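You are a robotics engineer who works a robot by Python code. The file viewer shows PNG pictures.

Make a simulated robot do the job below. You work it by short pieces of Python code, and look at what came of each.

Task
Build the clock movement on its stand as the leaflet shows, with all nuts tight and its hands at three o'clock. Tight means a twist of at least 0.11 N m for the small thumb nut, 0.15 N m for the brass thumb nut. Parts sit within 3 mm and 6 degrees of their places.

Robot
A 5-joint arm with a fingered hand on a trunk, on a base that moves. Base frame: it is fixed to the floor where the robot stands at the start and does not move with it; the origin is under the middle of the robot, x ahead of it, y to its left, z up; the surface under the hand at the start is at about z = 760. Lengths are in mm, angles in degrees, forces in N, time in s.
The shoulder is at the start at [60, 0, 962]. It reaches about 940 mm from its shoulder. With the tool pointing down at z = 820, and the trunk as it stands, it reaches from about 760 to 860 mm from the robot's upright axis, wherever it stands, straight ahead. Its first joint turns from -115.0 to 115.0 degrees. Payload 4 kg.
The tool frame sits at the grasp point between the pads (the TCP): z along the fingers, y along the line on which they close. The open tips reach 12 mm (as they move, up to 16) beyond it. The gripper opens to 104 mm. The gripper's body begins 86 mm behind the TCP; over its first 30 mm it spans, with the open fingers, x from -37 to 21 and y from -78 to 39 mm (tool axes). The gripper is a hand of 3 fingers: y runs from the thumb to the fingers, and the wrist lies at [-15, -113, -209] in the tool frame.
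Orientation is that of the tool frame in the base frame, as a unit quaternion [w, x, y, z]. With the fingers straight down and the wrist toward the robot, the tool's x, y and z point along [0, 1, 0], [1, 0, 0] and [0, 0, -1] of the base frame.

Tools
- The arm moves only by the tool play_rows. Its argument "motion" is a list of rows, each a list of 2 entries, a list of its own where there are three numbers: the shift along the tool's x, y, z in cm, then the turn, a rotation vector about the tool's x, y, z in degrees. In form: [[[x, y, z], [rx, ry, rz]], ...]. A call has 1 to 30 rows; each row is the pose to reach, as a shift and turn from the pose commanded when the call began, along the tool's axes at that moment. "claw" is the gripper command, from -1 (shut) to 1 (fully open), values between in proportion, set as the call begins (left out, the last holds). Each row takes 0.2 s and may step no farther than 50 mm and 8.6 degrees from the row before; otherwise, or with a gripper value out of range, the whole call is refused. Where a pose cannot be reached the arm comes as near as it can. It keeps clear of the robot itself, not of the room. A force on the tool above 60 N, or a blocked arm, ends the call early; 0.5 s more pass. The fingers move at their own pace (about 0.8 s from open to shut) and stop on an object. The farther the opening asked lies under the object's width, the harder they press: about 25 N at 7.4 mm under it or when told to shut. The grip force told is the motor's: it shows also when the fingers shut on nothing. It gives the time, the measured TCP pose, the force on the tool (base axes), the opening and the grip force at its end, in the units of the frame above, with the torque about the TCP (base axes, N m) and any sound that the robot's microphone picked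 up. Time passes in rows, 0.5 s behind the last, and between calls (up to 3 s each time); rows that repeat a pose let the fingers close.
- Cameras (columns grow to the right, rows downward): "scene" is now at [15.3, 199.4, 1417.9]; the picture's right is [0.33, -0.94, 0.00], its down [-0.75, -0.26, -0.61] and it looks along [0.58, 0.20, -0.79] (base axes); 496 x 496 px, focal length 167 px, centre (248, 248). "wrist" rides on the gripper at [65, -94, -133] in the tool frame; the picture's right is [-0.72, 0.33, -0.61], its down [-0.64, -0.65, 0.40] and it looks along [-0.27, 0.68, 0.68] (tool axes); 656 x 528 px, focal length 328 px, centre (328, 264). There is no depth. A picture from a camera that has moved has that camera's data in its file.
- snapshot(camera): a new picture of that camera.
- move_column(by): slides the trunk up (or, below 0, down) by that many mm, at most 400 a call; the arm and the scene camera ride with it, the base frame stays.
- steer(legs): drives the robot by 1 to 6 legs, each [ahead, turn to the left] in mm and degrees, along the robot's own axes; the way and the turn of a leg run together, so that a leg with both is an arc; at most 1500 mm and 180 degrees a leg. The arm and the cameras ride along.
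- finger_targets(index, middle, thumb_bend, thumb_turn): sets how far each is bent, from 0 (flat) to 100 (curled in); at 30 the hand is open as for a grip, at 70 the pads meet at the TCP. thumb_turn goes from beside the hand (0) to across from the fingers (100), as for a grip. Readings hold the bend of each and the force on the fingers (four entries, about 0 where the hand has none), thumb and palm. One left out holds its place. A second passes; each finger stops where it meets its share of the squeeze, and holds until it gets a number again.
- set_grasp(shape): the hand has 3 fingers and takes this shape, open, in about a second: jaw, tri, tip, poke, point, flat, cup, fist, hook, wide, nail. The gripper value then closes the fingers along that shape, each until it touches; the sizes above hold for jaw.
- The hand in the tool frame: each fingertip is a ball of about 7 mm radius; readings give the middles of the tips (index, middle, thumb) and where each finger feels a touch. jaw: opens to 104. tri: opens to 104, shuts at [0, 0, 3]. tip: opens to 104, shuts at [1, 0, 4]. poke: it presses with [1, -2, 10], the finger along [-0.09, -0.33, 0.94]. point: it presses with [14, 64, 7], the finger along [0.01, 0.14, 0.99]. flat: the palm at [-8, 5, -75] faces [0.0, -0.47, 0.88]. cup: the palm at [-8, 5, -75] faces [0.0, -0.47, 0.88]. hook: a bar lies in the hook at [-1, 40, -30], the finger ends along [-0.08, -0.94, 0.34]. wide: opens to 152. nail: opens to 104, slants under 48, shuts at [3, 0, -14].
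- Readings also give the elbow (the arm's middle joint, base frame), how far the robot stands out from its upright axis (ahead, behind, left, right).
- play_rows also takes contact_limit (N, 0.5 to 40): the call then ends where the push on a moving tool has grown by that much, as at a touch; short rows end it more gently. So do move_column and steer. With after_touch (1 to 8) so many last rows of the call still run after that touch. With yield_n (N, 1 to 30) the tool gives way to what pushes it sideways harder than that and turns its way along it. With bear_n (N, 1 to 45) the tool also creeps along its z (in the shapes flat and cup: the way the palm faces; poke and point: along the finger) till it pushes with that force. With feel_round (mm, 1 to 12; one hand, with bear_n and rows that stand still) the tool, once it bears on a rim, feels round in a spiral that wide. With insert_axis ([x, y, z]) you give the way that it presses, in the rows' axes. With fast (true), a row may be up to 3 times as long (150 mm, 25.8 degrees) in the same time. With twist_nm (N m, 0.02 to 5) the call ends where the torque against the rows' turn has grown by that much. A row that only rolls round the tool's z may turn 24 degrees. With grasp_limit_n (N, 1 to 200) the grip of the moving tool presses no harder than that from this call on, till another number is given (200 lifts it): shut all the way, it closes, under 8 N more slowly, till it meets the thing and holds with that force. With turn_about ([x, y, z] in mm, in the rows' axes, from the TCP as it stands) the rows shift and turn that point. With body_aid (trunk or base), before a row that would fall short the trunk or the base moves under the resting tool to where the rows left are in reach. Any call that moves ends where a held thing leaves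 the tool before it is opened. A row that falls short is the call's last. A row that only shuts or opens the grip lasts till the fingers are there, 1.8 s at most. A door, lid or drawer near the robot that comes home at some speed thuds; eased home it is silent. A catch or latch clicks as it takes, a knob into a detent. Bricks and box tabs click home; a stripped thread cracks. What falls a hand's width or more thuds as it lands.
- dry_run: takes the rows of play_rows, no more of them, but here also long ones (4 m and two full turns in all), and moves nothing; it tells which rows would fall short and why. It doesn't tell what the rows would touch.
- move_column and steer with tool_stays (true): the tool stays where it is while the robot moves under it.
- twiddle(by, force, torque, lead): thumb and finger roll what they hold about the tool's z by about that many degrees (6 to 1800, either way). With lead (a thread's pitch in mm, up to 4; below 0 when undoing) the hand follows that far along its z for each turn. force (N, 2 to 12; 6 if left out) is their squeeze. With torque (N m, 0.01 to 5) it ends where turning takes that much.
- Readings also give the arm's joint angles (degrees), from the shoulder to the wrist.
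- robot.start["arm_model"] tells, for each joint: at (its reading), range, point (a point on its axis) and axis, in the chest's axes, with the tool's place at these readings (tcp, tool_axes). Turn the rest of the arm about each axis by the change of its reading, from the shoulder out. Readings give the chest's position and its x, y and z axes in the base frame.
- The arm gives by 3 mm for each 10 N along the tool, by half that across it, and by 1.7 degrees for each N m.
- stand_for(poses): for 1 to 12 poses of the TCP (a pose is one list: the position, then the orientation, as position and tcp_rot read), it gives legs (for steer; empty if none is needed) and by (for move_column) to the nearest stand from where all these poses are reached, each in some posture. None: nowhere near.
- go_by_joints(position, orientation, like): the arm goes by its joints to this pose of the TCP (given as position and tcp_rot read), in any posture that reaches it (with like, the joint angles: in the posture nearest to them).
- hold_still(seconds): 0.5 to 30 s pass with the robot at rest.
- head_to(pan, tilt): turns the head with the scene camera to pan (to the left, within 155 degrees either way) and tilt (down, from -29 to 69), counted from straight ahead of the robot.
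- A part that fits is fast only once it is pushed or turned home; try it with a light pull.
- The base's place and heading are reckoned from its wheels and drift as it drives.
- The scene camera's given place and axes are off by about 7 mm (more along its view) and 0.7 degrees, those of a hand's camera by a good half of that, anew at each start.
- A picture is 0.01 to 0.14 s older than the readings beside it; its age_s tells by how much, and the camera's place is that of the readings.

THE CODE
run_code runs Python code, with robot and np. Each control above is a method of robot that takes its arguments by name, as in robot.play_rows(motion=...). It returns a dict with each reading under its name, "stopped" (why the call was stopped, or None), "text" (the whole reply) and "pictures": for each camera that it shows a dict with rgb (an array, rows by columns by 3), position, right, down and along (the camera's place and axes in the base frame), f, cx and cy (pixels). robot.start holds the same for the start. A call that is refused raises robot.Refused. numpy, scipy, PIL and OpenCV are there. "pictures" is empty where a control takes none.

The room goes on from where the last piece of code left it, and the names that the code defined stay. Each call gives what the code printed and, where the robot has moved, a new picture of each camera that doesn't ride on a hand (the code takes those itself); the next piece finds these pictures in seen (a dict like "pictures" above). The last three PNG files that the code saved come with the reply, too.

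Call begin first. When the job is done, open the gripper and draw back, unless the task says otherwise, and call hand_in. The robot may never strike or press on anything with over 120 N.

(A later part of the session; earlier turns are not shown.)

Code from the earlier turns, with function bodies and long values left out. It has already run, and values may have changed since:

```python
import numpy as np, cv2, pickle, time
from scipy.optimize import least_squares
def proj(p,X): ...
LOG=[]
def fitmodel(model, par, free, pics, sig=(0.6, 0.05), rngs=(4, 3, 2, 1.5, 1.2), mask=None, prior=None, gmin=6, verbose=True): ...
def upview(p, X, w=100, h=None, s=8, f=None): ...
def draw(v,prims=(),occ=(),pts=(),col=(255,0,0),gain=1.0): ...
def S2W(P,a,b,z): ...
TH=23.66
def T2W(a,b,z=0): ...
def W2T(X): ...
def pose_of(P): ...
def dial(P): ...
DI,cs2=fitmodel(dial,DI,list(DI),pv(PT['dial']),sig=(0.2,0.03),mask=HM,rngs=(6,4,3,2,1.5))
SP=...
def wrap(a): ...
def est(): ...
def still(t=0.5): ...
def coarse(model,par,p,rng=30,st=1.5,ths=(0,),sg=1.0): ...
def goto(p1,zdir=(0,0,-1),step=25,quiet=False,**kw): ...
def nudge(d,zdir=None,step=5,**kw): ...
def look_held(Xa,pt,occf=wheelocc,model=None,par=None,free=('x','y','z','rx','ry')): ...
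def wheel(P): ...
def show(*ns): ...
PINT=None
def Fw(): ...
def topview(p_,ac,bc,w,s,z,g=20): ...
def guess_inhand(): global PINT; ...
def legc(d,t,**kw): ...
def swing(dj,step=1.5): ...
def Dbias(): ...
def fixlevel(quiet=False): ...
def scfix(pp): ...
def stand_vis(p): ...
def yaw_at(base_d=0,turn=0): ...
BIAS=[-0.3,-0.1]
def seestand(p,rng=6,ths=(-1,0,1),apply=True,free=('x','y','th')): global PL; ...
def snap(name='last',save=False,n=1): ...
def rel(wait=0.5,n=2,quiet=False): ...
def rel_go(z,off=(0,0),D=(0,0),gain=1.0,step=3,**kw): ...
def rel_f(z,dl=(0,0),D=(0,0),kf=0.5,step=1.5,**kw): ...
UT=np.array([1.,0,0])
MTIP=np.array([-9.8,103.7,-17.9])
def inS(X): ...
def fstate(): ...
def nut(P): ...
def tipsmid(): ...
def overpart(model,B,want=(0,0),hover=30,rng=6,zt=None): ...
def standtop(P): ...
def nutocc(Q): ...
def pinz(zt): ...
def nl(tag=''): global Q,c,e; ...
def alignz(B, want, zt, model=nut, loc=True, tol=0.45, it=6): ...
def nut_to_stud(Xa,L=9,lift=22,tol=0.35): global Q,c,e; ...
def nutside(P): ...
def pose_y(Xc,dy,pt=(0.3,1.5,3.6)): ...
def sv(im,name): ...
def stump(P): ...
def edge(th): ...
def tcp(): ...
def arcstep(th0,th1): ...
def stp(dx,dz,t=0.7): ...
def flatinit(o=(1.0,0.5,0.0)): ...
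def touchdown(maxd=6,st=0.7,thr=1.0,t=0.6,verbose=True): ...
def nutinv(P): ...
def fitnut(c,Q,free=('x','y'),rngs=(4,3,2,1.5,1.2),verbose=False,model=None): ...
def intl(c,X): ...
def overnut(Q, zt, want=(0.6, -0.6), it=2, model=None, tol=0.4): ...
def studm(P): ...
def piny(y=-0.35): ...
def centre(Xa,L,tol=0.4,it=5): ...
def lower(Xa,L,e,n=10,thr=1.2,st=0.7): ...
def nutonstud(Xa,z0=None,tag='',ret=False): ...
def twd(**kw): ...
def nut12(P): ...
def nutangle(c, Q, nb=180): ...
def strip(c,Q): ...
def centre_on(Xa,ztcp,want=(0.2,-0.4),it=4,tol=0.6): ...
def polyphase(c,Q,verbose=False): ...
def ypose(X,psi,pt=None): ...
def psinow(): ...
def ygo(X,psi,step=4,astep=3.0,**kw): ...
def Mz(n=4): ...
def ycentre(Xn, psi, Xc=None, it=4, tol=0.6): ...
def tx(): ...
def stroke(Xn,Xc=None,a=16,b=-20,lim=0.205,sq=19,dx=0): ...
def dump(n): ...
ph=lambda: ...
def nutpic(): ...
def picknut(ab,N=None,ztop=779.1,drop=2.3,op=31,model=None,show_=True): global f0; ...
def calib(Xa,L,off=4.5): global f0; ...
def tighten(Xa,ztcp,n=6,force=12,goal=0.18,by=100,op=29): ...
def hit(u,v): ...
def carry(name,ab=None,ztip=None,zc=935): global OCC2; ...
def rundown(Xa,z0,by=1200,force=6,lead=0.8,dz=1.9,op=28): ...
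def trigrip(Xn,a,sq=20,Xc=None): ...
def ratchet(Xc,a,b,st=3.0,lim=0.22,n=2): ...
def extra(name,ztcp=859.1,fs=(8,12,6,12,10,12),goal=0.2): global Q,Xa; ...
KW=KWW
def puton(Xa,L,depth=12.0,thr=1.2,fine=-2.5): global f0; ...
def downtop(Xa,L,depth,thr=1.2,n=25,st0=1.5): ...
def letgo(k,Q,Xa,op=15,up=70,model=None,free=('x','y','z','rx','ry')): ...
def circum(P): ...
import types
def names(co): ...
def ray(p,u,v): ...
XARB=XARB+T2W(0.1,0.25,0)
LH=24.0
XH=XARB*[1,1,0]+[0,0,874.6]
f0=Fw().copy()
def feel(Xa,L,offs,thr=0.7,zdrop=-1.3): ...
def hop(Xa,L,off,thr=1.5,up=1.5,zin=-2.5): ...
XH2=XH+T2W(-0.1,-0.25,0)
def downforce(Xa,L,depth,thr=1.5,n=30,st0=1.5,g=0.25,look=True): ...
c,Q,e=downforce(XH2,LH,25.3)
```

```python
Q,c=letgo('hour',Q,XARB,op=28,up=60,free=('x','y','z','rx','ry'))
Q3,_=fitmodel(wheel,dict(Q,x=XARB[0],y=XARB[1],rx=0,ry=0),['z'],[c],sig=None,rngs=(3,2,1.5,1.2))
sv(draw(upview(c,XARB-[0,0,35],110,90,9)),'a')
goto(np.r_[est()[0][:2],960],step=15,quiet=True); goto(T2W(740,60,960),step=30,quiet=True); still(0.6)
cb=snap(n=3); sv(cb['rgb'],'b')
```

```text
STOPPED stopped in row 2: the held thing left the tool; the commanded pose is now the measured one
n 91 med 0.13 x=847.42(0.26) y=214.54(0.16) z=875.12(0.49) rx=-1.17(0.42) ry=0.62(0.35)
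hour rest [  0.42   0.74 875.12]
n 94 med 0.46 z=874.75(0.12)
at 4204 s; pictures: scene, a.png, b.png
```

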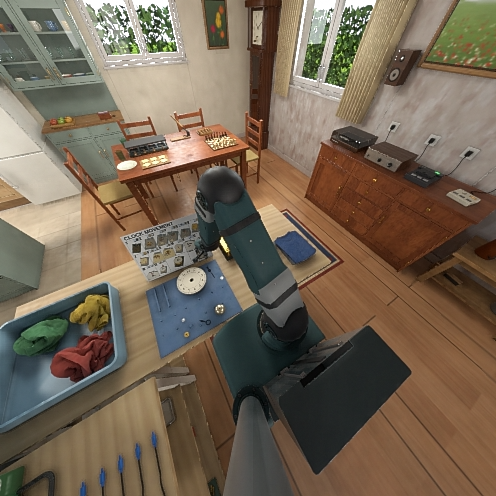

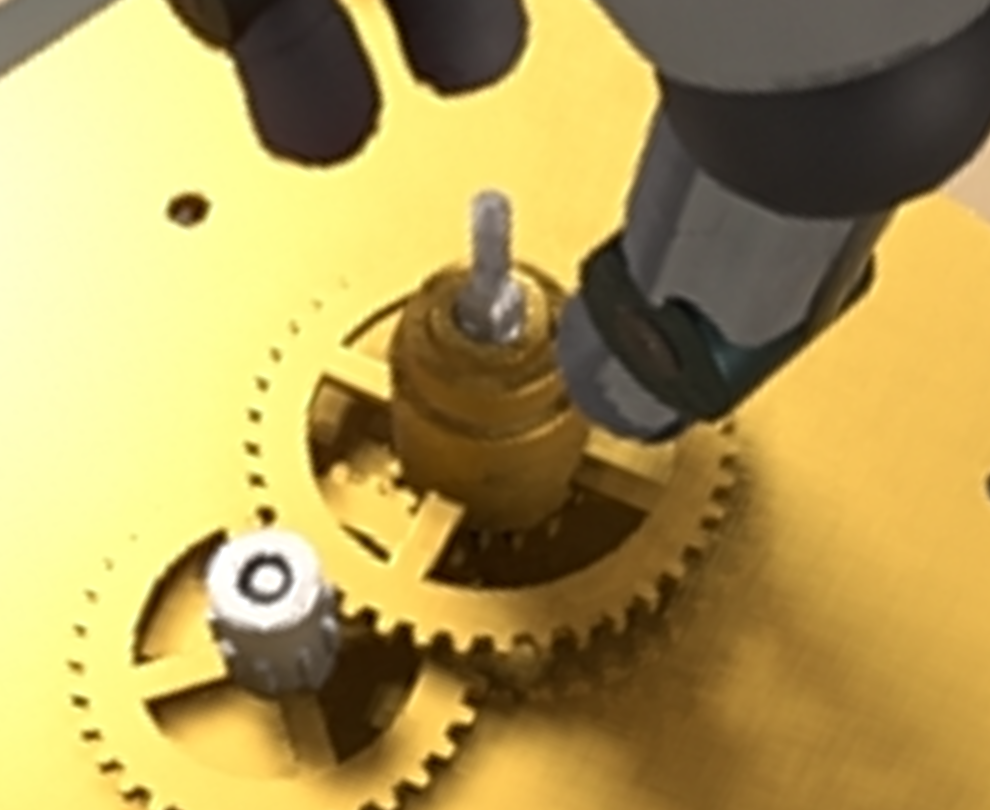

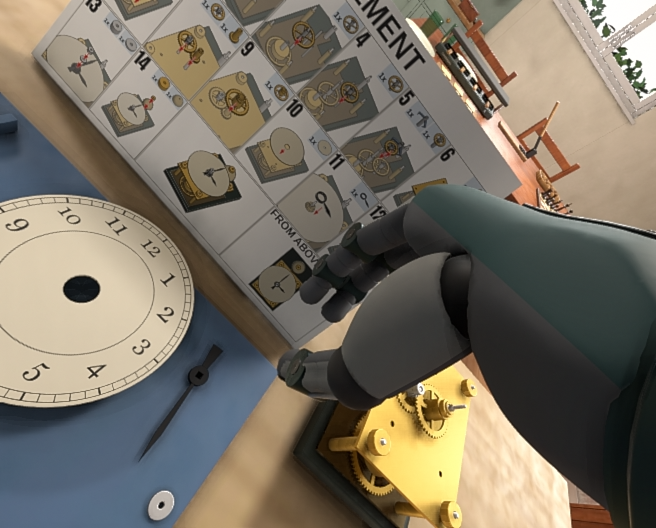

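```python
HOUR=dict(Q3)
for n in ['scgo','upT','scstate','dial','plate','fing','leg','tuck','handmask','moved','setpose','pose_of']:
    print('-----',n); show(n)
print(UT,MTIP); print(DI)
fl=sorted([(int(f.__code__.co_filename[4:]),k) for k,f in globals().items() if isinstance(f,types.FunctionType) and f.__code__.co_filename.startswith('code')])
print([x for x in fl if 150<x[0]<288])
```

```text
----- scgo
## scgo (Xt, up, pt=None, step=5, astep=2.0, **kw) r=runposes(*(scpath(Xt,up,pt,step,astep)),**{}+kw); ifnot ('short' in r['text']) ->L114; print('SHORT',wtxt(r)[:2]); L114:; return r 

----- upT
## upT (fa, fb=0) v=T2W(np.tan(np.radians(fa)),np.tan(np.radians(fb)),1); return (v/np.linalg.norm(v)) 

----- scstate
## scstate () P=est()#0; R=#1; tip=np.array(LAST['fingertips'][1]); u=W2T((R@UT)); d=W2T((R@[]+(0, 0.75, 0.66))); L540:; i=each((0, 1, 4, 5)); app LAST['finger forces'][i]; ->L540; L574:; []; i='ff'; ?(print,('t%.0f mtip'%LAST['clock']),W2T((P+(R@tip))).round(1),'tilt',np.degrees(np.arctan((u[:2]/u[2]))).round(1),('dir %.1f'%np.degrees(np.arctan2(d[1],d[0]))),'F',Fw().round(1),i,'touch',LAST.get('touch'),'tips',LAST['fingertips'],'wrist',W2T((P+(R@[]+(-15, -113, -209)))).round(0)); return None; ?; i=?; RERAISE  

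----- dial
## dial (P) o=pose_of(P)#0; R=#1; return ([('circ',o,P['r'],60,R),('circ',o,P['rh'],20,R)],[]) 

----- plate
## plate (P) o=pose_of(P)#0; R=#1; W={return (o+(R@np.array([a,b,z],float)))}; pr=[]; c=[(P['A'],P['B']),(-P['A'],P['B']),(-P['A'],-P['B']),(P['A'],-P['B'])]; L162:; k=each(range(4)); pr.append(('seg',W(*c[k],**),W(*c[((k+1)%4)],**),25)); ->L162; L244:; ?; L252:; i=each((-1, 1)); L262:; j=each((-1, 1)); pr.append(('circ',W((75*i),(55*j)),P['rh'],8,R)); ->L262; L346:; ?; ->L252; L354:; ?; pr.append(('circ',W(0,0),P['rc'],8,R)); L476:; a=each(((P['f1a'],P['f1b']),(P['f1a'],-P['f1b']),(P['f3a'],0)))#0; b=#1; pr.append(('circ',W(a,b),P['rf'],8,R)); ->L476; L552:; ?; pr.append(('cyl',W(P['sa'],P['sb'],1),W(P['sa'],P['sb'],(P['sh']-1)),P['sr'],5)); pr.append(('far',W(P['sa'],P['sb'],P['sh']),P['sr'],4,R)); return (pr,[]) 

----- fing
## fing (**kw) r=upd(robot.finger_targets(*(),**{}+kw)); print(kw,'->',r['bend'],'ff',r['finger forces'],'gf',r['grip_force'],'tips',r['fingertips'],'touch',r.get('touch'),'F',r['ft_force'],r['stopped']); return r 

----- leg
## leg (d, t=0, quiet=False, **kw) t0=LAST['clock']; b0=baseT(); w0=base().copy(); r=upd(robot.steer(*(),**{'legs',[[float(d),float(t)]]}+kw)); CMD['p']=None; w1=base(); dh=wrap((w1[2]-w0[2])); shiftG((0.035*dh),np.zeros(3),np.r_[(((w0[:2]+w1[:2])/2),0)]); b1=baseT(); if quiet ->L692; print('leg',round(d,1),round(t,1),'->',b1.round(1),('moved %.1f %.1f'%(np.linalg.norm((b1-b0)[:2]),wrap((b1[2]-b0[2])))),('dt %.1f'%(LAST['clock']-t0)),r['stopped']); L692:; return r 

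----- tuck
## tuck (j0=0, r=470, z=1120) P=cmdpose()#0; R=#1; ifnot (P[2]<960) ->L82; nudge([0,0,(960-P[2])],step=20); L82:; c=chest()#0; C=#1; az=np.radians(-jq()[0]); X=(c+(C@[(60+(r*np.cos(az))),(r*np.sin(az)),0])); X[2]=z; q=ik(X)#0; e=#1; if (e<0.5) ->L336; LOAD_ASSERTION_ERROR ; RAISE_VARARGS ; L336:; gojoint(q); q[0]=j0; gojoint(q); return None 

----- handmask
## handmask (tips, shape) m=np.full((528, 656),255,np.uint8); c=mkcam(CAMt2,CAMR2); cv2.fillPoly(m,[np.array([]+((400, 205), (428, 178), (656, 220), (656, 528), (600, 528), (470, 362), (375, 402), (328, 365), (345, 300), (385, 265)))],0); cap={L50:; t=each(np.linspace(0,1,12)); X=((np.array(A)*(1-t))+(np.array(B)*t)); u=proj(c,X); cv2.circle(m,(int(u[0]),int(u[1])),int((((((r0*(1-t))+(r1*t))*327.5)/((X-CAMt2)@CAMR2[(:,2)]))+3)),0,-1); ->L50; L390:; ?; return None}; L238:; a=each(tips); app np.array(a,float); ->L238; L300:; []; a=a; i=?#0; mi=#1; t=#2; ifnot (shape=='nail') ->L442; ip=np.array([t[0],(t[1]-24),-21]); mc=np.array([]+(0, -40, -54.0)); ->L592; L442:; ip=np.array([t[0],((0.62*t[1])-19),(t[2]-23)]); mc=np.array([0,((0.25*t[1])-32),-54.0]); L592:; cap(t,ip,8.5,10.5); cap(ip,mc,10.5,12); L652:; f=each(((i,12,0),(mi,-11,12)))#0; x=#1; dy=#2; ifnot (shape=='nail') ->L776; <16>->L778; L776:; L778:; pip=np.array([((f[0]+x)/2),((((0.4*max(f[1],5))+24)+dy)+0),-42.0]); cap(f,pip,8,10.5); cap(pip,[x,(29+(dy/2)),-88],10.5,11); ->L652; L856:; ?; m[None:3]=0; m[-3:None]=0; m[(:,:3)]=0; m[(:,-3:)]=0; return m; ?; a=?; RERAISE  

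----- moved
## moved (Q, d=(0, 0, 0), w=(0, 0, 0), about=None) o=pose_of(Q)#0; R=#1; Rw=rv(np.array(w,float)); NOT_NONE about ->L106; <o>->L108; L106:; L108:; c=about; o=((c+(Rw@(o-c)))+np.array(d,float)); R=(Rw@R); Q=dict(Q); setp(Q,o,R); return Q 

----- setpose
## setpose (P, o, R) Q=dict(P); Q['x']=o#0; Q['y']=#1; Q['z']=#2; u=R[(:,2)]; ax=np.cross([]+(0, 0, 1),u); s=np.linalg.norm(ax); w=((ax/max(s,1e-09))*np.degrees(np.arctan2(s,u[2]))); Q['rx']=w[:2]#0; Q['ry']=#1; M=(rv(w).T@R); Q['th']=np.degrees(np.arctan2(M[(1, 0)],M[(0, 0)])); return Q 

----- pose_of
## pose_of (P) R=(rv([P.get('rx',0),P.get('ry',0),0])@Rz(P.get('th',0))); return (np.array([P['x'],P['y'],P['z']]),R) 

[1. 0. 0.] [ -9.8 103.7 -17.9]
{'x': np.float64(592.0093627955268), 'y': np.float64(463.1839586283443), 'z': np.float64(792.7491809605425), 'r': np.float64(82.7588955385549), 'rh': np.float64(11.420743693228385)}
[(152, 'pfree'), (153, 'moved'), (153, 'plate2'), (153, 'ptrack'), (153, 'score'), (153, 'setp'), (160, 'railcands'), (162, 'handcands'), (163, 'widecands'), (166, 'corners'), (166, 'h'), (166, 'pnp'), (167, 'ptrack2'), (167, 'tipmove'), (171, 'tipin'), (172, 'lift'), (178, 'pl3'), (186, 'dorsal'), (186, 'scn'), (194, 'ikup'), (194, 'scgo'), (194, 'scpath'), (194, 'scstate'), (194, 'upT'), (202, 'look6'), (215, 'tipT'), (217, 'inspath'), (217, 'mtp'), (220, 'trk'), (223, 'trkh'), (228, 'pivcands'), (230, 'guess_inhand'), (230, 'handcands2'), (231, 'qtrack'), (231, 'relevel'), (232, 'plate_go'), (234, 'legc'), (235, 'swing'), (237, 'Dbias'), (237, 'fixlevel'), (238, 'scfix'), (241, 'stand_vis'), (243, 'yaw_at'), (244, 'seestand'), (245, 'snap'), (247, 'rel'), (247, 'rel_go'), (250, 'rel_f'), (254, 'inS'), (255, 'fstate'), (266, 'nut'), (267, 'overpart'), (267, 'tipsmid'), (269, 'nutocc'),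 (269, 'standtop'), (271, 'pinz'), (273, 'nl'), (276, 'alignz'), (277, 'nut_to_stud'), (280, 'nutside'), (281, 'pose_y'), (284, 'sv')]
at 4204 s; pictures: none, as the robot has not moved
```

```python
for n in ['scpath','scn','dorsal','look6','tipT','inspath','mtp','trkh','relevel','plate_go','legc','swing','Dbias','fixlevel','scfix','yaw_at','seestand','rel','rel_go','rel_f','fstate']:
    show(n)
last=None
for t in LOG:
    if 'shape: cup' in t or 'shape: flat' in t:
        d={l.split(':')[0]:l.split(':',1)[1] for l in t.split('\n') if ':' in l}
        key=d['bend']
        if last is None or float(d['clock'])-last>25:
            print(*[d.get(k) for k in ('clock','shape','position','bend','finger forces','fingertips','touch','joint angles','robot x, y, heading','chest position')]); last=float(d['clock'])
```

```text
m',(R.T@(p['position']-P)).round(0)); return im 

## look6 (rng=10, ths=(-4, -2, 0, 2, 4)) still(); p=snap(); PL.update(rx=0,ry=0,z=786); Q=coarse(plate,PL,p,rng,1.5,ths=ths); return ptrack([Q,dict(PL)],p=p) 

## tipT () P=est()#0; R=#1; return W2T((P+(R@np.array(LAST['fingertips'][0])))).round(1) 

## inspath (a, z=778.3, tl=14.5, b=375.5, lim=4) r=scgo(T2W(a,b,z),upT(tl),step=2,contact_limit=lim); p=ptrack((pivcands()+[PL])); scstate(); print('      middle tip in plate',mtp()); return p 

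## mtp () P=est()#0; R=#1; o=pose_of(PL)#0; Rp=#1; return (Rp.T@((P+(R@np.array(LAST['fingertips'][1])))-o)).round(1) 

## trkh (wait=0.5, quiet=False, p=None) NOT_NONE p ->L50; still(wait); p=snap(); L50:; ptrack(handcands2(),p=p,top=3,quiet=quiet); if quiet ->L164; scstate(); print('      middle tip in plate',mtp()); L164:; return p 

## relevel (D=(0, 0), thr=0.35, dX=(0, 0, 0), gain=1.0, **kw) N=pose_of(PL)[1][(:,2)]; ifnot (len(D)==2) ->L98; <upT(*D,**)>->L138; L98:; L138:; Dw=np.array(D); e=(Dw-N); ifnot (np.degrees(np.linalg.norm(e))<thr) ->L310; if np.any(dX) ->L310; return None; L310:; P=cmdpose()#0; R=#1; u=((R@UT)+(gain*e)); u=(u/=np.linalg.norm(u)); return scgo(*(((P+(R@PINT[0]))+np.array(dX,float)),u),**{'pt',PINT[0]}+kw) 

## plate_go (Xc, step=10, D=(0, 0), **kw) o=pose_of(PL)#0; R=#1; return relevel(*(),**dict(('D', 'thr', 'dX', 'step'):D,-1,(np.array(Xc)-o),step)+kw) 

## legc (d, t, **kw) r=leg(*(d,t),**{}+kw); p=fixlevel(); return r 

## swing (dj, step=1.5) P=cmdpose()#0; R=#1; c=chest()#0; C=#1; sh_=(c+(C@np.array([]+(60, 0, 0.0)))); n=int(np.ceil((abs(dj)/step))); out=[]; L224:; i=each(range(1,(n+1))); s=(i/n); s=((0.5*s)+(0.5*(0.5-(0.5*np.cos((np.pi*s)))))); Rr=rv((C[(:,2)]*(-dj*s))); out.append(((sh_+(Rr@(P-sh_))),(Rr@R))); ->L224; L452:; ?; return runposes(out) 

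## Dbias () P=est()#0; R=#1; f=(R@np.array([]+(0, 0.8, 0.6))); f[2]=0; f=(f/=np.linalg.norm(f)); l=np.cross([]+(0, 0, 1),f); v=((np.array([]+(0, 0, 1.0))+(f*np.tan(np.radians(BIAS[0]))))+(l*np.tan(np.radians(BIAS[1])))); return (v/np.linalg.norm(v)) 

## fixlevel (quiet=False) still(0.5); p=qtrack(quiet=True); relevel(D=Dbias(),thr=-1,dX=(0,0,(ZC-PL['z']))); p=qtrack(quiet=quiet); ifnot (np.degrees(np.linalg.norm((pose_of(PL)[1][(:,2)]-Dbias())))>0.7) ->L360; relevel(D=Dbias()); p=qtrack(quiet=quiet); L360:; return p 

## scfix (pp) p_=dict(pp); Rg=Rz(G['th']); p_.update(position=((Rg@p_['position'])+G['t']),right=(Rg@p_['right']),down=(Rg@p_['down']),along=(Rg@p_['along'])); return p_ 

## yaw_at (base_d=0, turn=0) c=chest()#0; C=#1; Rr=Rz(turn); C2=(Rr@C); c2=(c+(C2[(:,0)]*base_d)); q_=ikup(CS,np.array([]+(0, 0, 1.0)),PINT[0],ut=PINT[1][(:,2)],ch=(c2,C2))#0; e=#1; P=fk(q_,(c2,C2))#0; R=#1; Rp=(R@PINT[1]); return (wrap((np.degrees(np.arctan2(Rp[(1, 0)],Rp[(0, 0)]))-SP['th'])),q_.round(0),round(e,1),W2T(c2).round(0)) 

## seestand (p, rng=6, ths=(-1, 0, 1), apply=True, free=('x', 'y', 'th')) q=stand_vis(p); G0=(G['th'],G['t'].copy()); Q=reloc(standall,SP,q,rng=rng,ths=ths,apply=apply,free=free); ifnot apply ->L278; L148:; k=each(('position', 'right', 'down', 'along')); p[k]=q[k]; ->L148; L170:; ?; P=toolof(p)#0; Rt=#1; setp(PL,(P+(Rt@PINT[0])),(Rt@PINT[1])); L278:; return Q 

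## rel (wait=0.5, n=2, quiet=False) ifnot wait ->L38; still(wait); L38:; p=snap(n=n); qtrack(p,quiet=True); q=stand_vis(p); Q=fitmodel(standall,SFIT[0],[]+('x', 'y', 'th', 'dz'),[q],sig=None,rngs=(5, 3, 2, 1.5, 1.2),verbose=False)[0]; med=fitmodel.med; npt=int(fitmodel.data[0][0].sum()); SFIT[0]=Q; o=pose_of(PL)#0; R=#1; u=(o-(4*R[(:,2)])); d=(Rz(-Q['th'])@(u-[Q['x'],Q['y'],0])); REL.update(d=d[:2],z=(u[2]-Q['dz']),yaw=wrap((PL['th']-Q['th'])),N=np.degrees((Rz(-Q['th'])@R[(:,2)])[:2]),Q=Q); if quiet ->L976; print(('t%.1f'%LAST['clock']),'off',d[:2].round(2),('under %.1f'%REL['z']),('yaw %.2f'%REL['yaw']),'N',REL['N'].round(1),'F',Fw().round(1),'ff',LAST['finger forces'][:2],'mtp',mtp(),'inh',PINT[0].round(1),('st n%d %.2f dz %.1f'%(npt,med,Q['dz']))); L976:; return p 

## rel_go (z, off=(0, 0), D=(0, 0), gain=1.0, step=3, **kw) d=(Rz(SP['th'])@np.r_[(((np.array(off)-REL['d'])*gain),0)]); d[2]=(z-REL['z']); return relevel(*(),**dict(('D', 'thr', 'dX', 'step'):D,-1,d,step)+kw) 

## rel_f (z, dl=(0, 0), D=(0, 0), kf=0.5, step=1.5, **kw) f=Fw()[:2]; f=np.where((abs(f)>0.4),f,0); app 0; d=T2W(*[]+((f*kf)+np.array(dl)),**); d[2]=(z-REL['z']); return relevel(*(),**dict(('D', 'thr', 'dX', 'step'):D,-1,d,step)+kw) 

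## fstate () P=est()#0; R=#1; print(inS((P+(R@np.array(LAST['fingertips'][1])))).round(1),'idx',inS((P+(R@np.array(LAST['fingertips'][0])))).round(1),'F',Fw().round(1),LAST['finger forces'][:2],LAST.get('touch')); return None 

 1570.9  flat  [-49.3, 433.8, 1571.7]  [1.0, 0.0, 70.0, 0.0]  [0.1, 0.0, 0.0, 0.0, 0.0, 0.0]  [[11.9, 93.5, -21.1], [-11.6, 106.0, -18.1], [40.1, 55.7, -46.7]] None  [-39.1, -14.2, 0.0, 125.2, 0.0, -111.1, 52.0]  [-112.8, 85.5, 40.4]  [-115.2, 86.9, 1091.9]
 1599.3  cup  [-49.3, 433.8, 1571.7]  [7.0, 5.0, 79.0, 25.0]  [0.1, 0.0, 0.1, 0.0, 0.0, 0.0]  [[18.4, 88.3, -16.3], [-9.0, 98.9, -12.4], [53.2, 39.5, -34.8]] None  [-39.1, -14.2, 0.0, 125.2, 0.0, -111.1, 52.0]  [-112.8, 85.5, 40.4]  [-115.2, 86.9, 1091.9]
 1911.3  cup  [474.6, 555.3, 964.0]  [2.0, 3.0, 75.0, 25.0]  [0.0, 0.0, 0.0, 0.1, 0.0, 0.1]  [[17.1, 91.2, -19.7], [-9.5, 101.7, -15.9], [54.0, 40.0, -34.7]] None  [46.3, 48.4, 0.0, 92.2, 0.0, -24.0, -171.5]  [-173.8, 92.0, 80.4]  [-176.8, 89.8, 1091.0]
 1938.5  flat  [474.6, 555.3, 964.0]  [0.0, 0.0, 70.0, 0.0]  [0.0, 0.0, 0.1, 0.1, 0.1, 0.1]  [[11.9, 96.3, -24.8], [-11.2, 106.5, -19.4], [39.7, 57.3, -46.6]] None  [46.3, 48.4, 0.0, 92.2, 0.0, -24.0, -171.5]  [-173.8, 92.0, 80.4]  [-176.8, 89.8, 1091.0]
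 1965.5  cup  [474.6, 555.3, 964.0]  [25.0, 20.0, 34.0, 25.0]  [0.0, 0.0, 0.1, 0.0, 0.1, 0.1]  [[13.7, 69.1, -4.1], [-9.8, 75.9, 3.1], [54.3, 40.9, -34.5]] None  [46.3, 48.4, 0.0, 92.2, 0.0, -24.0, -171.5]  [-173.8, 92.0, 80.4]  [-176.8, 89.8, 1091.0]
 1991.8  cup  [-350.3, 396.1, 1569.6]  [2.0, 3.0, 34.0, 25.0]  [0.1, 0.1, 0.1, 0.1, 0.1, 0.1]  [[19.4, 93.2, -21.4], [-10.1, 102.0, -15.2], [54.3, 40.9, -34.5]] None  [-39.5, -14.0, 0.0, 125.6, 0.0, -111.5, 51.4]  [-173.8, 92.0, 80.4]  [-177.0, 89.7, 1091.0]
 2068.6  cup  [383.8, 650.4, 934.9]  [0.0, 0.0, 34.0, 25.0]  [0.0, 0.0, 0.0, 0.0, 0.0, 0.1]  [[18.6, 97.6, -26.7], [-9.1, 110.6, -23.8], [54.1, 40.8, -34.1]] None  [40.4, 52.0, 0.0, 94.9, 0.0, -38.0, 96.0]  [-173.8, 92.0, 80.4]  [-176.8, 89.8, 1091.0]
 2094.2  cup  [391.4, 667.7, 806.4]  [1.0, 1.0, 77.0, 25.0]  [0.0, 4.5, 0.1, 0.0, 0.0, 0.0]  [[18.9, 95.3, -24.0], [-8.7, 105.3, -20.1], [53.9, 39.4, -34.6]]  [-, [-14.8, 80.2, -57.7], -]  [39.9, 72.8, 0.0, 80.1, 0.0, -46.1, 95.3]  [-173.8, 92.1, 80.5]  [-176.9, 89.9, 1091.0]
 2122.7  cup  [430.5, 774.9, 889.7]  [1.0, 0.0, 77.0, 25.0]  [0.0, 0.1, 0.0, 0.1, 0.1, 0.0]  [[18.9, 95.3, -24.0], [-8.2, 105.4, -18.4], [53.9, 39.4, -34.6]] None  [36.0, 72.7, 0.0, 51.1, 0.0, -2.9, 102.2]  [-173.8, 92.0, 80.4]  [-174.1, 88.6, 1091.8]
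 2149.9  cup  [438.8, 747.0, 827.8]  [1.0, 0.0, 77.0, 25.0]  [0.0, 0.0, 0.1, 0.0, 0.1, 0.0]  [[18.9, 95.3, -24.0], [-8.6, 105.8, -19.0], [53.9, 39.4, -34.6]] None  [37.7, 62.9, 0.0, 60.0, 0.0, -1.8, 101.1]  [-173.8, 92.0, 80.4]  [-175.3, 88.7, 972.0]
 2214.0  cup  [516.9, 545.0, 929.0]  [4.0, 2.0, 77.0, 25.0]  [0.0, 0.1, 0.0, 0.0, 0.0, 0.0]  [[18.1, 90.1, -17.6], [-9.7, 102.0, -15.8], [53.9, 40.2, -34.9]] None  [51.2, 43.0, 0.0, 76.1, 0.0, -6.0, 1.1]  [-173.8, 92.0, 80.4]  [-175.4, 88.1, 970.3]
 2240.2  cup  [452.6, 651.8, 804.7]  [4.0, 3.0, 77.0, 25.0]  [0.0, 1.1, 0.0, 0.1, 0.0, 0.1]  [[18.1, 90.1, -17.6], [-8.4, 101.7, -16.1], [53.9, 40.2, -34.9]]  [-, [-1.6, 78.4, -43.9], -]  [43.5, 61.6, 0.0, 80.4, 0.0, -38.2, 93.8]  [-173.8, 92.0, 80.4]  [-175.3, 88.2, 970.3]
 2270.7  cup  [479.1, 663.6, 802.0]  [3.0, 1.0, 75.0, 25.0]  [0.0, 0.2, 0.0, 0.1, 0.0, 0.0]  [[18.7, 94.0, -21.3], [-9.5, 104.4, -17.6], [53.9, 40.2, -34.9]] None  [44.1, 66.1, 0.0, 71.7, 0.0, -35.3, 93.4]  [-173.8, 92.0, 80.5]  [-175.4, 88.2, 970.3]
at 4204 s; pictures: none, as the robot has not moved
```

```python
last=None
for t in LOG:
    d={l.split(':')[0]:l.split(':',1)[1] for l in t.split('\n') if ':' in l}
    if 'clock' in d and 2255<float(d['clock'])<2500:
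        if last is None or float(d['clock'])-last>11:
            print(*[d.get(k) for k in ('clock','shape','bend','finger forces','fingertips','touch','joint angles','ft_force')]); last=float(d['clock'])
print(PINT,BIAS)
show('scpath'); show('qtrack')
```

```text
2259.4  fingers  [36.0, 2.0, 77.0, 25.0]  [0.1, 2.8, 0.0, 0.0, 0.0, 0.0]  [[7.5, 49.7, 5.4], [-11.8, 103.4, -18.7], [53.9, 40.2, -34.9]]  [-, [-4.1, 91.8, -33.1], -]  [43.8, 66.0, 0.0, 73.0, 0.0, -39.6, 96.9]  [1.1, -1.0, -2.8]
 2270.7  cup  [3.0, 1.0, 75.0, 25.0]  [0.0, 0.2, 0.0, 0.1, 0.0, 0.0]  [[18.7, 94.0, -21.3], [-9.5, 104.4, -17.6], [53.9, 40.2, -34.9]] None  [44.1, 66.1, 0.0, 71.7, 0.0, -35.3, 93.4]  [-1.5, 1.4, -0.5]
 2283.5  cup  [2.0, 2.0, 76.0, 25.0]  [0.0, 1.2, 0.0, 0.0, 0.0, 0.0]  [[19.1, 93.1, -20.9], [-9.6, 103.0, -14.9], [53.9, 40.2, -34.9]]  [-, [-2.4, 90.7, -29.6], -]  [44.2, 67.2, 0.0, 66.7, 0.0, -29.2, 93.7]  [-0.7, -0.7, -0.6]
 2301.0  fingers  [41.0, 1.0, 76.0, 25.0]  [3.0, 11.2, 0.0, 0.0, 0.1, 0.0]  [[7.8, 46.4, 3.2], [-17.6, 104.0, -17.9], [53.9, 40.2, -34.9]]  [[2.9, 45.9, -42.8], [-12.8, 106.0, -18.2], -]  [44.1, 54.8, 0.0, 86.9, 0.0, -59.1, 83.1]  [-1.0, 0.4, -7.3]
 2313.2  fingers  [41.0, 2.0, 76.0, 25.0]  [3.2, 11.1, 0.0, 0.0, 0.1, 0.1]  [[7.8, 46.4, 2.1], [-17.6, 104.0, -18.4], [53.9, 40.2, -34.9]]  [[2.9, 46.6, -42.3], [-13.2, 106.5, -17.8], -]  [45.4, 29.1, 0.0, 136.9, 0.0, -83.4, 82.3]  [-1.1, -0.2, -8.6]
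 2327.2  fingers  [41.0, 2.0, 76.0, 25.0]  [2.9, 11.0, 0.0, 0.1, 0.1, 0.1]  [[8.5, 45.7, 1.6], [-18.0, 104.3, -18.4], [53.9, 40.2, -34.9]]  [[2.5, 46.9, -42.1], [-12.6, 105.3, -17.5], -]  [0.9, 29.9, 0.0, 136.1, 0.0, -84.2, 82.2]  [-0.6, 0.4, -7.3]
 2359.5  fingers  [41.0, 1.0, 76.0, 25.0]  [2.8, 10.8, 0.1, 0.1, 0.0, 0.0]  [[8.5, 45.7, 1.6], [-18.0, 104.3, -18.4], [53.9, 40.2, -34.9]]  [[3.5, 48.2, -42.4], [-14.9, 106.6, -17.6], -]  [1.3, 29.8, 0.0, 136.1, 0.0, -84.0, 82.0]  [0.5, -0.1, -7.1]
 2382.0  fingers  [41.0, 1.0, 76.0, 25.0]  [3.0, 11.0, 0.0, 0.1, 0.1, 0.1]  [[7.8, 46.3, 1.4], [-18.0, 104.3, -18.4], [53.9, 40.2, -34.9]]  [[3.3, 47.9, -40.7], [-13.9, 106.6, -17.8], -]  [2.0, 31.1, 0.0, 135.6, 0.0, -85.1, 81.7]  [-0.4, 0.8, -8.0]
 2394.4  fingers  [41.0, 1.0, 76.0, 25.0]  [3.0, 10.9, 0.1, 0.1, 0.0, 0.1]  [[8.2, 45.2, 2.4], [-18.0, 104.3, -18.4], [53.9, 40.2, -34.9]]  [[3.3, 47.8, -40.7], [-13.8, 107.0, -18.4], -]  [2.2, 31.1, 0.0, 135.5, 0.0, -85.2, 81.9]  [0.2, 0.2, -8.5]
 2406.7  fingers  [42.0, 1.0, 76.0, 25.0]  [2.8, 10.8, 0.0, 0.1, 0.0, 0.0]  [[7.3, 45.0, 1.8], [-18.7, 103.8, -17.8], [53.9, 40.2, -34.9]]  [[2.7, 48.0, -41.9], [-13.7, 107.5, -17.8], -]  [2.7, 31.2, 0.0, 135.4, 0.0, -85.1, 81.9]  [-0.2, -1.0, -7.9]
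 2421.4  fingers  [41.0, 1.0, 76.0, 25.0]  [3.0, 11.0, 0.1, 0.1, 0.0, 0.0]  [[8.5, 45.7, 2.1], [-17.7, 104.0, -18.3], [53.9, 40.2, -34.9]]  [[3.5, 47.9, -40.3], [-13.8, 107.9, -18.6], -]  [4.1, 49.4, 0.0, 102.1, 0.0, -69.8, 81.8]  [-0.7, 0.5, -7.9]
 2432.7  fingers  [41.0, 1.0, 76.0, 25.0]  [2.9, 11.0, 0.0, 0.1, 0.0, 0.0]  [[7.8, 44.9, 2.7], [-17.7, 104.0, -18.3], [53.9, 40.2, -34.9]]  [[3.1, 48.1, -40.1], [-13.8, 106.2, -16.7], -]  [4.5, 58.6, 0.0, 89.0, 0.0, -65.4, 81.4]  [0.2, 0.4, -8.4]
 2445.2  fingers  [41.0, 1.0, 76.0, 25.0]  [2.8, 10.9, 0.0, 0.0, 0.1, 0.0]  [[8.0, 46.4, 2.4], [-18.1, 104.0, -17.9], [53.9, 40.2, -34.9]]  [[2.7, 47.7, -39.9], [-13.7, 106.7, -17.6], -]  [4.5, 62.5, 0.0, 87.2, 0.0, -67.4, 81.7]  [0.6, -0.2, -8.0]
 2456.6  fingers  [41.0, 1.0, 76.0, 25.0]  [1.8, 7.0, 0.0, 0.1, 0.0, 0.0]  [[7.6, 45.2, 2.4], [-12.1, 103.9, -17.8], [53.9, 40.2, -34.9]]  [[0.9, 49.4, -16.3], [-5.7, 91.0, -35.3], -]  [4.4, 60.5, 0.0, 88.9, 0.0, -61.2, 87.7]  [0.5, 0.3, -5.6]
 2469.8  fingers  [49.0, 3.0, 76.0, 25.0]  [0.0, 0.1, 0.0, 0.0, 0.1, 0.0]  [[6.7, 34.7, 1.9], [-7.1, 103.3, -15.6], [53.9, 40.2, -34.9]] None  [3.6, 56.5, 0.0, 100.9, 0.0, -68.8, 90.3]  [0.0, -0.2, 0.1]
 2483.2  nail  [30.0, 93.0, 33.0, 97.0]  [0.1, 0.0, 0.0, 0.0, 0.0, 0.0]  [[-0.3, 57.9, 1.5], [-8.9, -4.3, -47.6], [0.0, -58.8, 2.2]] None  [9.9, 31.8, 0.0, 81.1, 0.0, 18.9, -0.5]  [-0.2, -0.1, 0.7]
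(array([-11.76, 120.18, -23.5 ]), array([[-0.08, -0.18,  0.98],
       [ 0.55,  0.82,  0.19],
       [-0.83,  0.55,  0.03]])) [-0.3, -0.1]
## scpath (Xt, up, pt=None, step=5, astep=2.0) NOT_NONE pt ->L20; <MTIP>->L70; L20:; L70:; pt=np.array(pt,float); P=cmdpose()#0; R=#1; X0=(P+(R@pt)); u0=(R@UT); n=int(max(1,np.ceil((np.linalg.norm((Xt-X0))/step)),np.ceil((np.degrees(np.arccos(np.clip((u0@up),-1,1)))/astep)))); q=jq(); out=[]; L496:; i=each(range(1,(n+1))); u=(u0+(((up-u0)*i)/n)); u=(u/=np.linalg.norm(u)); q=ikup((X0+(((Xt-X0)*i)/n)),u,pt,q0=q)#0; e=#1; if (e<0.5) ->L670; LOAD_ASSERTION_ERROR ; RAISE_VARARGS ; L670:; out.append(fk(q)); ->L496; L726:; (e,q)(); return out 

## qtrack (p=None, quiet=False, wide=1) NOT_NONE p ->L30; p=snap(); L30:; P=toolof(p)#0; Rt=#1; Qh=dict(PL); setp(Qh,(P+(Rt@PINT[0])),(Rt@PINT[1])); c=(P+(Rt@np.array(LAST['fingertips'][1]))); fwd=(Rt@np.array([]+(0, 0.8, 0.6))); lat=np.cross(Rt[(:,0)],fwd); L360:; r_=each((-1.5, 0, 1.5)); L372:; p_=each((-1, 0, 1)); L384:; d=each((-2.5, 0, 2.5)); app moved(Qh,w=(((fwd*r_)*wide)+((lat*p_)*wide)),d=((lat*d)*wide),about=c); ->L384; L454:; []; ->L372; L462:; p_; ->L360; L470:; r_; d=d; p_=[Qh]; r_=?; cands=(?+?); cs=sorted(cands,key={return -score(plate2,Q,p)})[:2]; res=[]; L530:; Q=each(cs); Q=fitmodel(plate2,Q,[]+('x', 'y', 'th', 'z', 'rx', 'ry'),[p],sig=None,rngs=(3, 2, 1.5, 1.2),prior=dict(z=3,rx=3,ry=3),verbose=False)[0]; res.append((score(plate2,Q,p),fitmodel.med,Q)); ->L530; L708:; ?; s=max(res,key={return r[0]})#0; m=#1; PL=#2; o=pose_of(PL)#0; R=#1; PINT=((Rt.T@(o-P)),(Rt.T@R)); yaw=np.degrees(np.arctan2(PINT[1][(1, 1)],PINT[1][(2, 1)])); HIST.append((LAST['clock'],PINT[0].copy(),yaw,np.degrees(W2T(R[(:,2)])[:2]))); if quiet ->L1592; print(('t%.1f'%LAST['clock']),'pl',W2T(o).round(1),('yaw %.1f'%wrap((PL['th']-SP['th']))),'N',np.degrees(W2T(R[(:,2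)])[:2]).round(1),'inhand',PINT[0].round(1),('%.1f'%yaw),'mtp',mtp(),'tips',LAST['fingertips'][:2],'ff',LAST['finger forces'][:2],('Fz %.1f'%Fw()[2]),('sc %.0f %.2f'%(s,m))); L1592:; return p; ?; d=?; p_=?; r_=?; RERAISE
at 4204 s; pictures: none, as the robot has not moved
```

```python
goto(T2W(770,200,905),step=30,quiet=True); still(0.6)
cd=snap(n=3)
X=T2W(728,182,792.7); DQ=dict(DI,x=X[0],y=X[1],rx=0,ry=0,th=SP['th'])
DQ=coarse(dial,DQ,cd,10,ths=(0,))
DQ,_=fitmodel(dial,DQ,['x','y'],[cd],sig=None,rngs=(4,3,2,1.5))
DQ,_=fitmodel(dial,DQ,['x','y','r','rh'],[cd],sig=None,rngs=(2,1.5,1.2)); print(W2T(pose_of(DQ)[0]))
o=W2T(pose_of(DQ)[0])
sv(topview(cd,o[0],o[1],200,4.5,792.7),'a'); sv(draw(cd,*dial(DQ)),'b')
```

```text
n 43 med 0.55 x=594.04(0.11) y=459.97(0.11)
n 48 med 0.25 x=593.67(0.09) y=459.09(0.12) r=83.29(0.08) rh=11.29(0.14)
[728.   182.26 792.75]
at 4207 s; pictures: scene, a.png, b.png
```

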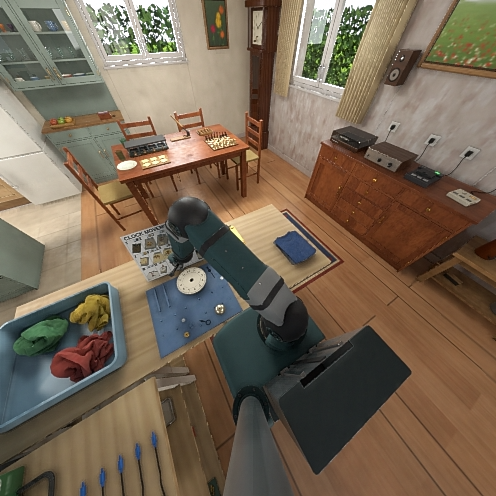

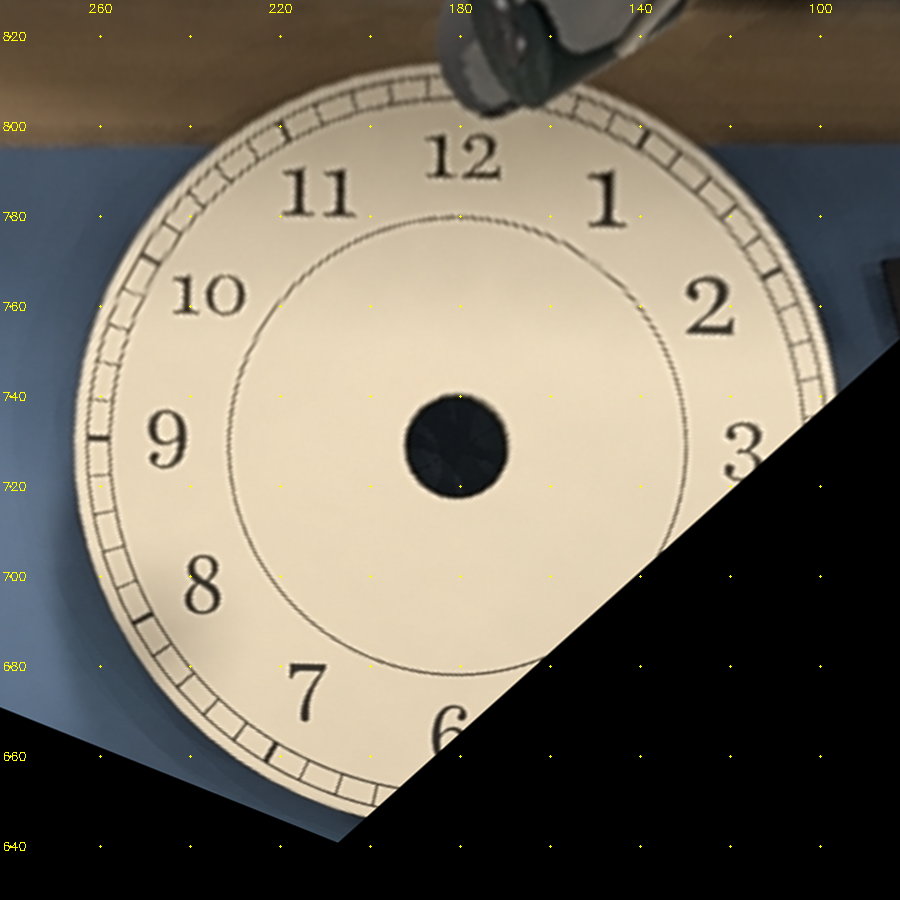

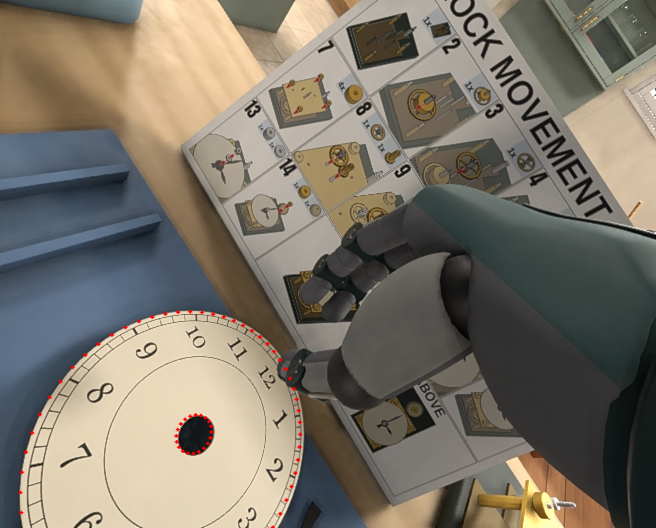

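```python
from scipy.ndimage import map_coordinates
DR=dict(r1=51.0,r2=77.0,r3=82.2,rh=11.4,ro=85.0)
def dialpts(D=None):
    D=D or DR; Pp=[];Nn=[];K=[]
    def add(r,a,kind,tan=False):
        a=np.radians(a); u=np.array([np.cos(a),np.sin(a),0]); Pp.append(r*u); Nn.append(np.array([-u[1],u[0],0]) if tan else u); K.append(kind)
    for a in np.arange(3,360,6): add(D['r1'],a,0); add(D['r2'],a,1); add(D['r3'],a,2); add(D['ro'],a,4)
    for a in np.arange(0,360,6): add((D['r2']+D['r3'])/2,a,3,True)
    for a in np.arange(0,360,15): add(D['rh'],a,5)
    return np.array(Pp),np.array(Nn),np.array(K)
def dialmeas(c,Q,rng,kinds,mask=None):
    Pp,Nn,K=dialpts(); o,R=pose_of(Q); sel=np.isin(K,kinds); Pp,Nn,K=Pp[sel],Nn[sel],K[sel]
    g=c.get('g1')
    if g is None: g=c['g1']=cv2.GaussianBlur(c['rgb'].astype(np.float32).mean(2),(0,0),0.6)
    X=o+Pp@R.T; Nw=Nn@R.T; Tw=np.cross(R[:,2],Nw)
    s=np.linspace(-1,1,21)
    rr=np.where(K==3,min(rng,3.5),np.where((K==1)|(K==2),min(rng,2.2),np.where(K==4,min(rng,2.0),rng)))
    prof=0
    for t in (-0.8,0,0.8):
        Y=X[:,None,:]+Nw[:,None,:]*(rr[:,None]*s)[:,:,None]+t*Tw[:,None,:]
        uv=proj(c,Y.reshape(-1,3)); prof=prof+map_coordinates(g,[uv[:,1]-0.5,uv[:,0]-0.5],order=1,mode='nearest').reshape(len(X),-1)/3
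    u0=proj(c,X); m=c['mask'] if mask is None else mask
    ok=(u0[:,0]>5)&(u0[:,0]<650)&(u0[:,1]>5)&(u0[:,1]<522)&((X-c['position'])@c['along']>20)
    ok&=m[np.clip(u0[:,1].astype(int),0,527),np.clip(u0[:,0].astype(int),0,655)]>0
    d=np.zeros(len(X))
    for i in np.where(ok)[0]:
        p=prof[i]
        if K[i]<=3:
            y=-(p-np.linspace(p[:2].mean(),p[-2:].mean(),21)); amp=y.max()
            if amp<0.035*p.max() or min(p[0],p[-1])<0.6*p.max() or p.max()<70: ok[i]=False; continue
        else:
            y=np.gradient(p)*(-1 if K[i]==4 else 1)
            if y.max()*10<25: ok[i]=False; continue
        k=y.argmax()
        if k<1 or k>19: ok[i]=False; continue
        den=y[k-1]-2*y[k]+y[k+1]; d[i]=rr[i]*(s[k]+(0.1*0.5*(y[k-1]-y[k+1])/den if den<0 else 0))
    E=proj(c,X+Nw*d[:,None]); t=proj(c,X+Nw*d[:,None]+0.1*Tw)-E; t/=np.linalg.norm(t,axis=1,keepdims=True)
    return Pp[ok],E[ok],np.c_[-t[:,1],t[:,0]][ok],K[ok],d[ok]
def dialfit(c,Q,free=('x','y','th'),stages=((6,(0,5)),(3,(0,5,4)),(2.2,(0,1,2,3,4,5)),(1.6,(0,1,2,3,5))),prior=None,verbose=True,mask=None):
    Q=dict(Q); x0=np.array([Q.get(k,0) for k in free],float); pw=np.array([1/(prior or {}).get(k,10.) for k in free])
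    for rng,kinds in stages:
        Pp,E,Nr,K,d=dialmeas(c,Q,rng,kinds,mask)
        if len(Pp)<8: continue
        def res(x):
            q=dict(Q); q.update(zip(free,x)); o,R=pose_of(q)
            return np.r_[((proj(c,o+Pp@R.T)-E)*Nr).sum(1),0.4*(x-x0)*pw]
        s=least_squares(res,np.array([Q.get(k,0) for k in free],float),loss='cauchy',f_scale=0.25*rng)
        Q.update(zip(free,s.x))
    r=abs(s.fun[:len(Pp)]); dialfit.med=np.median(r); dialfit.n=(r<0.6).sum(); dialfit.K=K; dialfit.d=d
    if verbose: print('dial',W2T(pose_of(Q)[0]).round(1),'yaw %.2f'%wrap(Q['th']-SP['th']),'N',np.degrees(W2T(pose_of(Q)[1][:,2])[:2]).round(1),'n',dialfit.n,'/',len(r),'med %.2f'%dialfit.med)
    return Q
def dialdraw(v,Q,gain=1.0):
    Pp,Nn,K=dialpts(); o,R=pose_of(Q); im=draw(v,gain=gain)
    for u,k in zip(proj(v,o+Pp@R.T),K):
        if k in (0,3,4,5) and abs(u).max()<5000: cv2.circle(im,(int(u[0]),int(u[1])),2,(255,0,0) if k!=3 else (0,160,0),-1)
    u=proj(v,o+R@[65,0,0]); cv2.drawMarker(im,(int(u[0]),int(u[1])),(0,0,255),cv2.MARKER_CROSS,14,2)
    return im
X=T2W(729,181,792.7); DQ=dict(x=X[0],y=X[1],z=792.7,rx=0,ry=0,th=TH-1.4)
DQ=dialfit(cd,DQ)
for k in (0,1,2,4,5):
    Pp,E,Nr,K,d=dialmeas(cd,DQ,2.0,(k,)); print(k,len(d),np.median(d).round(2),d.std().round(2))
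DQ2=dialfit(cd,DQ,free=('x','y','z','th','rx','ry'))
sv(dialdraw(upview(cd,X,200,180,4.5),DQ),'a')
```

```text
dial [728.9 180.7 792.7] yaw -7.51 N [0. 0.] n 145 / 151 med 0.30
0 51 -0.24 0.12
1 40 0.2 0.1
2 37 -0.04 0.09
4 36 -0.06 0.1
5 24 0.17 0.15
dial [728.9 180.7 792.6] yaw -19.90 N [-0.1  0. ] n 175 / 179 med 0.20
at 4207 s; pictures: a.png
```

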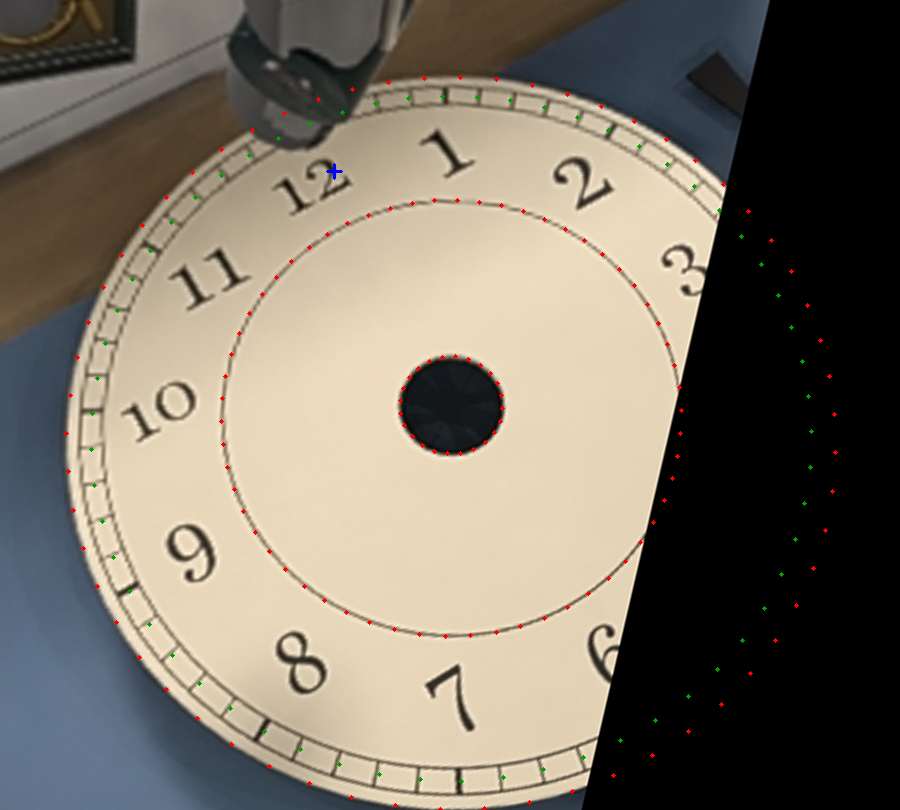

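```python
DR=dict(r1=50.76,r2=77.2,r3=82.15,rh=11.55,ro=84.95)
def dialpolar(c,Q,mask=None):
    o,R=pose_of(Q); A=np.radians(np.arange(0,360,0.5)); Rr=np.r_[np.arange(55,74.1,1.0),78.7,79.7,80.7]
    X=o+(Rr[:,None,None]*np.stack([np.cos(A),np.sin(A),0*A],1)[None])@R.T
    uv=proj(c,X.reshape(-1,3)); g=c['rgb'].astype(np.float32).mean(2)
    im=map_coordinates(g,[uv[:,1]-0.5,uv[:,0]-0.5],order=1,mode='nearest').reshape(len(Rr),-1)
    m=c['mask'] if mask is None else mask
    ok=((uv[:,0]>4)&(uv[:,0]<651)&(uv[:,1]>4)&(uv[:,1]<523)&((X.reshape(-1,3)-c['position'])@c['along']>20))&(m[np.clip(uv[:,1].astype(int),0,527),np.clip(uv[:,0].astype(int),0,655)]>0)
    bg=cv2.blur(cv2.dilate(im,np.ones((7,15),np.uint8)),(15,5)); ok=ok.reshape(im.shape)&(bg>80)
    return np.clip(1-im/(bg+1),0,0.7)*ok,ok
def dialyaw(c,Q,mask=None,rng=180):
    a,ok=dialpolar(c,Q,mask); a=(a-a[ok].mean())*ok; t,tk=DTPL
    cc=np.fft.irfft(np.fft.rfft(a,axis=1)*np.conj(np.fft.rfft(t,axis=1)),n=720,axis=1).sum(0)
    nn_=np.fft.irfft(np.fft.rfft(ok*1.,axis=1)*np.conj(np.fft.rfft(tk*1.,axis=1)),n=720,axis=1).sum(0)
    sc=cc/np.sqrt(nn_+500); ang=(np.arange(720)*0.5+180)%360-180; sc[abs(ang)>rng]=-1e9
    return Q['th']+ang[sc.argmax()]
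_df=dialfit
def dialfit2(c,Q,free=('x','y'),prior=None,verbose=True,mask=None,yr=180,r0=6):
    Q=_df(c,Q,free=free,stages=((r0,(0,5)),(3,(0,5,4)),(2.2,(0,1,2,4,5))),prior=prior,verbose=False,mask=mask)
    if yr: Q['th']=dialyaw(c,Q,mask,yr)
    Q=_df(c,Q,free=('th',),stages=((2.0,(3,)),),verbose=False,mask=mask) if (dialmeas(c,Q,2.0,(3,),mask)[0].shape[0]>=8) else Q
    th=Q['th']; Q=_df(c,Q,free=free,stages=((1.6,(0,1,2,3,5)),),prior=prior,verbose=verbose,mask=mask)
    return Q
DQ['th']=TH-1.4
DQ=dialfit2(cd,DQ,yr=0)
a,ok=dialpolar(cd,DQ); DTPL=((a-a[ok].mean())*ok,ok)
DQ3=dialfit2(cb,dict(DQ,th=DQ['th']+40),free=('x','y','z'))
a2,ok2=dialpolar(cb,DQ3); a=np.where(ok,a,a2); ok=ok|ok2; DTPL=((a-a[ok].mean())*ok,ok); print(ok.mean())
sv(dialdraw(upview(cb,X,200,180,4.5),DQ3),'a')
```

```text
dial [728.9 180.7 792.7] yaw -1.94 N [0. 0.] n 191 / 191 med 0.10
dial [728.  179.7 793. ] yaw -1.90 N [0. 0.] n 194 / 196 med 0.09
0.9530797101449275
at 4207 s; pictures: a.png
```

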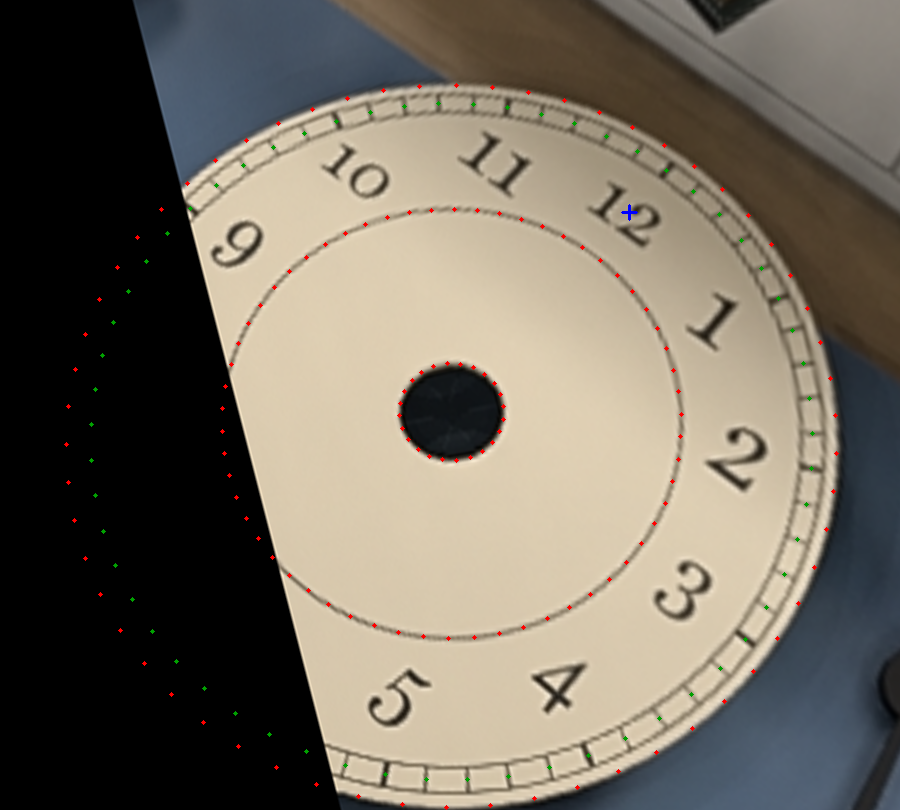

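```python
goto(T2W(620,60,880),step=30,quiet=True)
goto(T2W(590,50,812),step=20,quiet=True,contact_limit=4); still(0.6)
c=snap(n=6)
DQl=dialfit2(c,DQ,free=('x','y','z'))
o,R=pose_of(DQl)
pts=[o+R@[a,b,z] for a,b in ((-45,40),(-45,-40),(55,0)) for z in (-25.4,)]
sv(draw(upview(c,o+R@[-50,-10,-12],150,70,7),pts=pts,gain=1.8),'a')
Xs=S2W(SP,0,0,850); sv(draw(upview(c,Xs,200,120,5),gain=1.0),'b')
```

```text
dial [728.2 179.3 792.7] yaw -1.91 N [0. 0.] n 228 / 230 med 0.09
at 4213 s; pictures: scene, a.png, b.png
```

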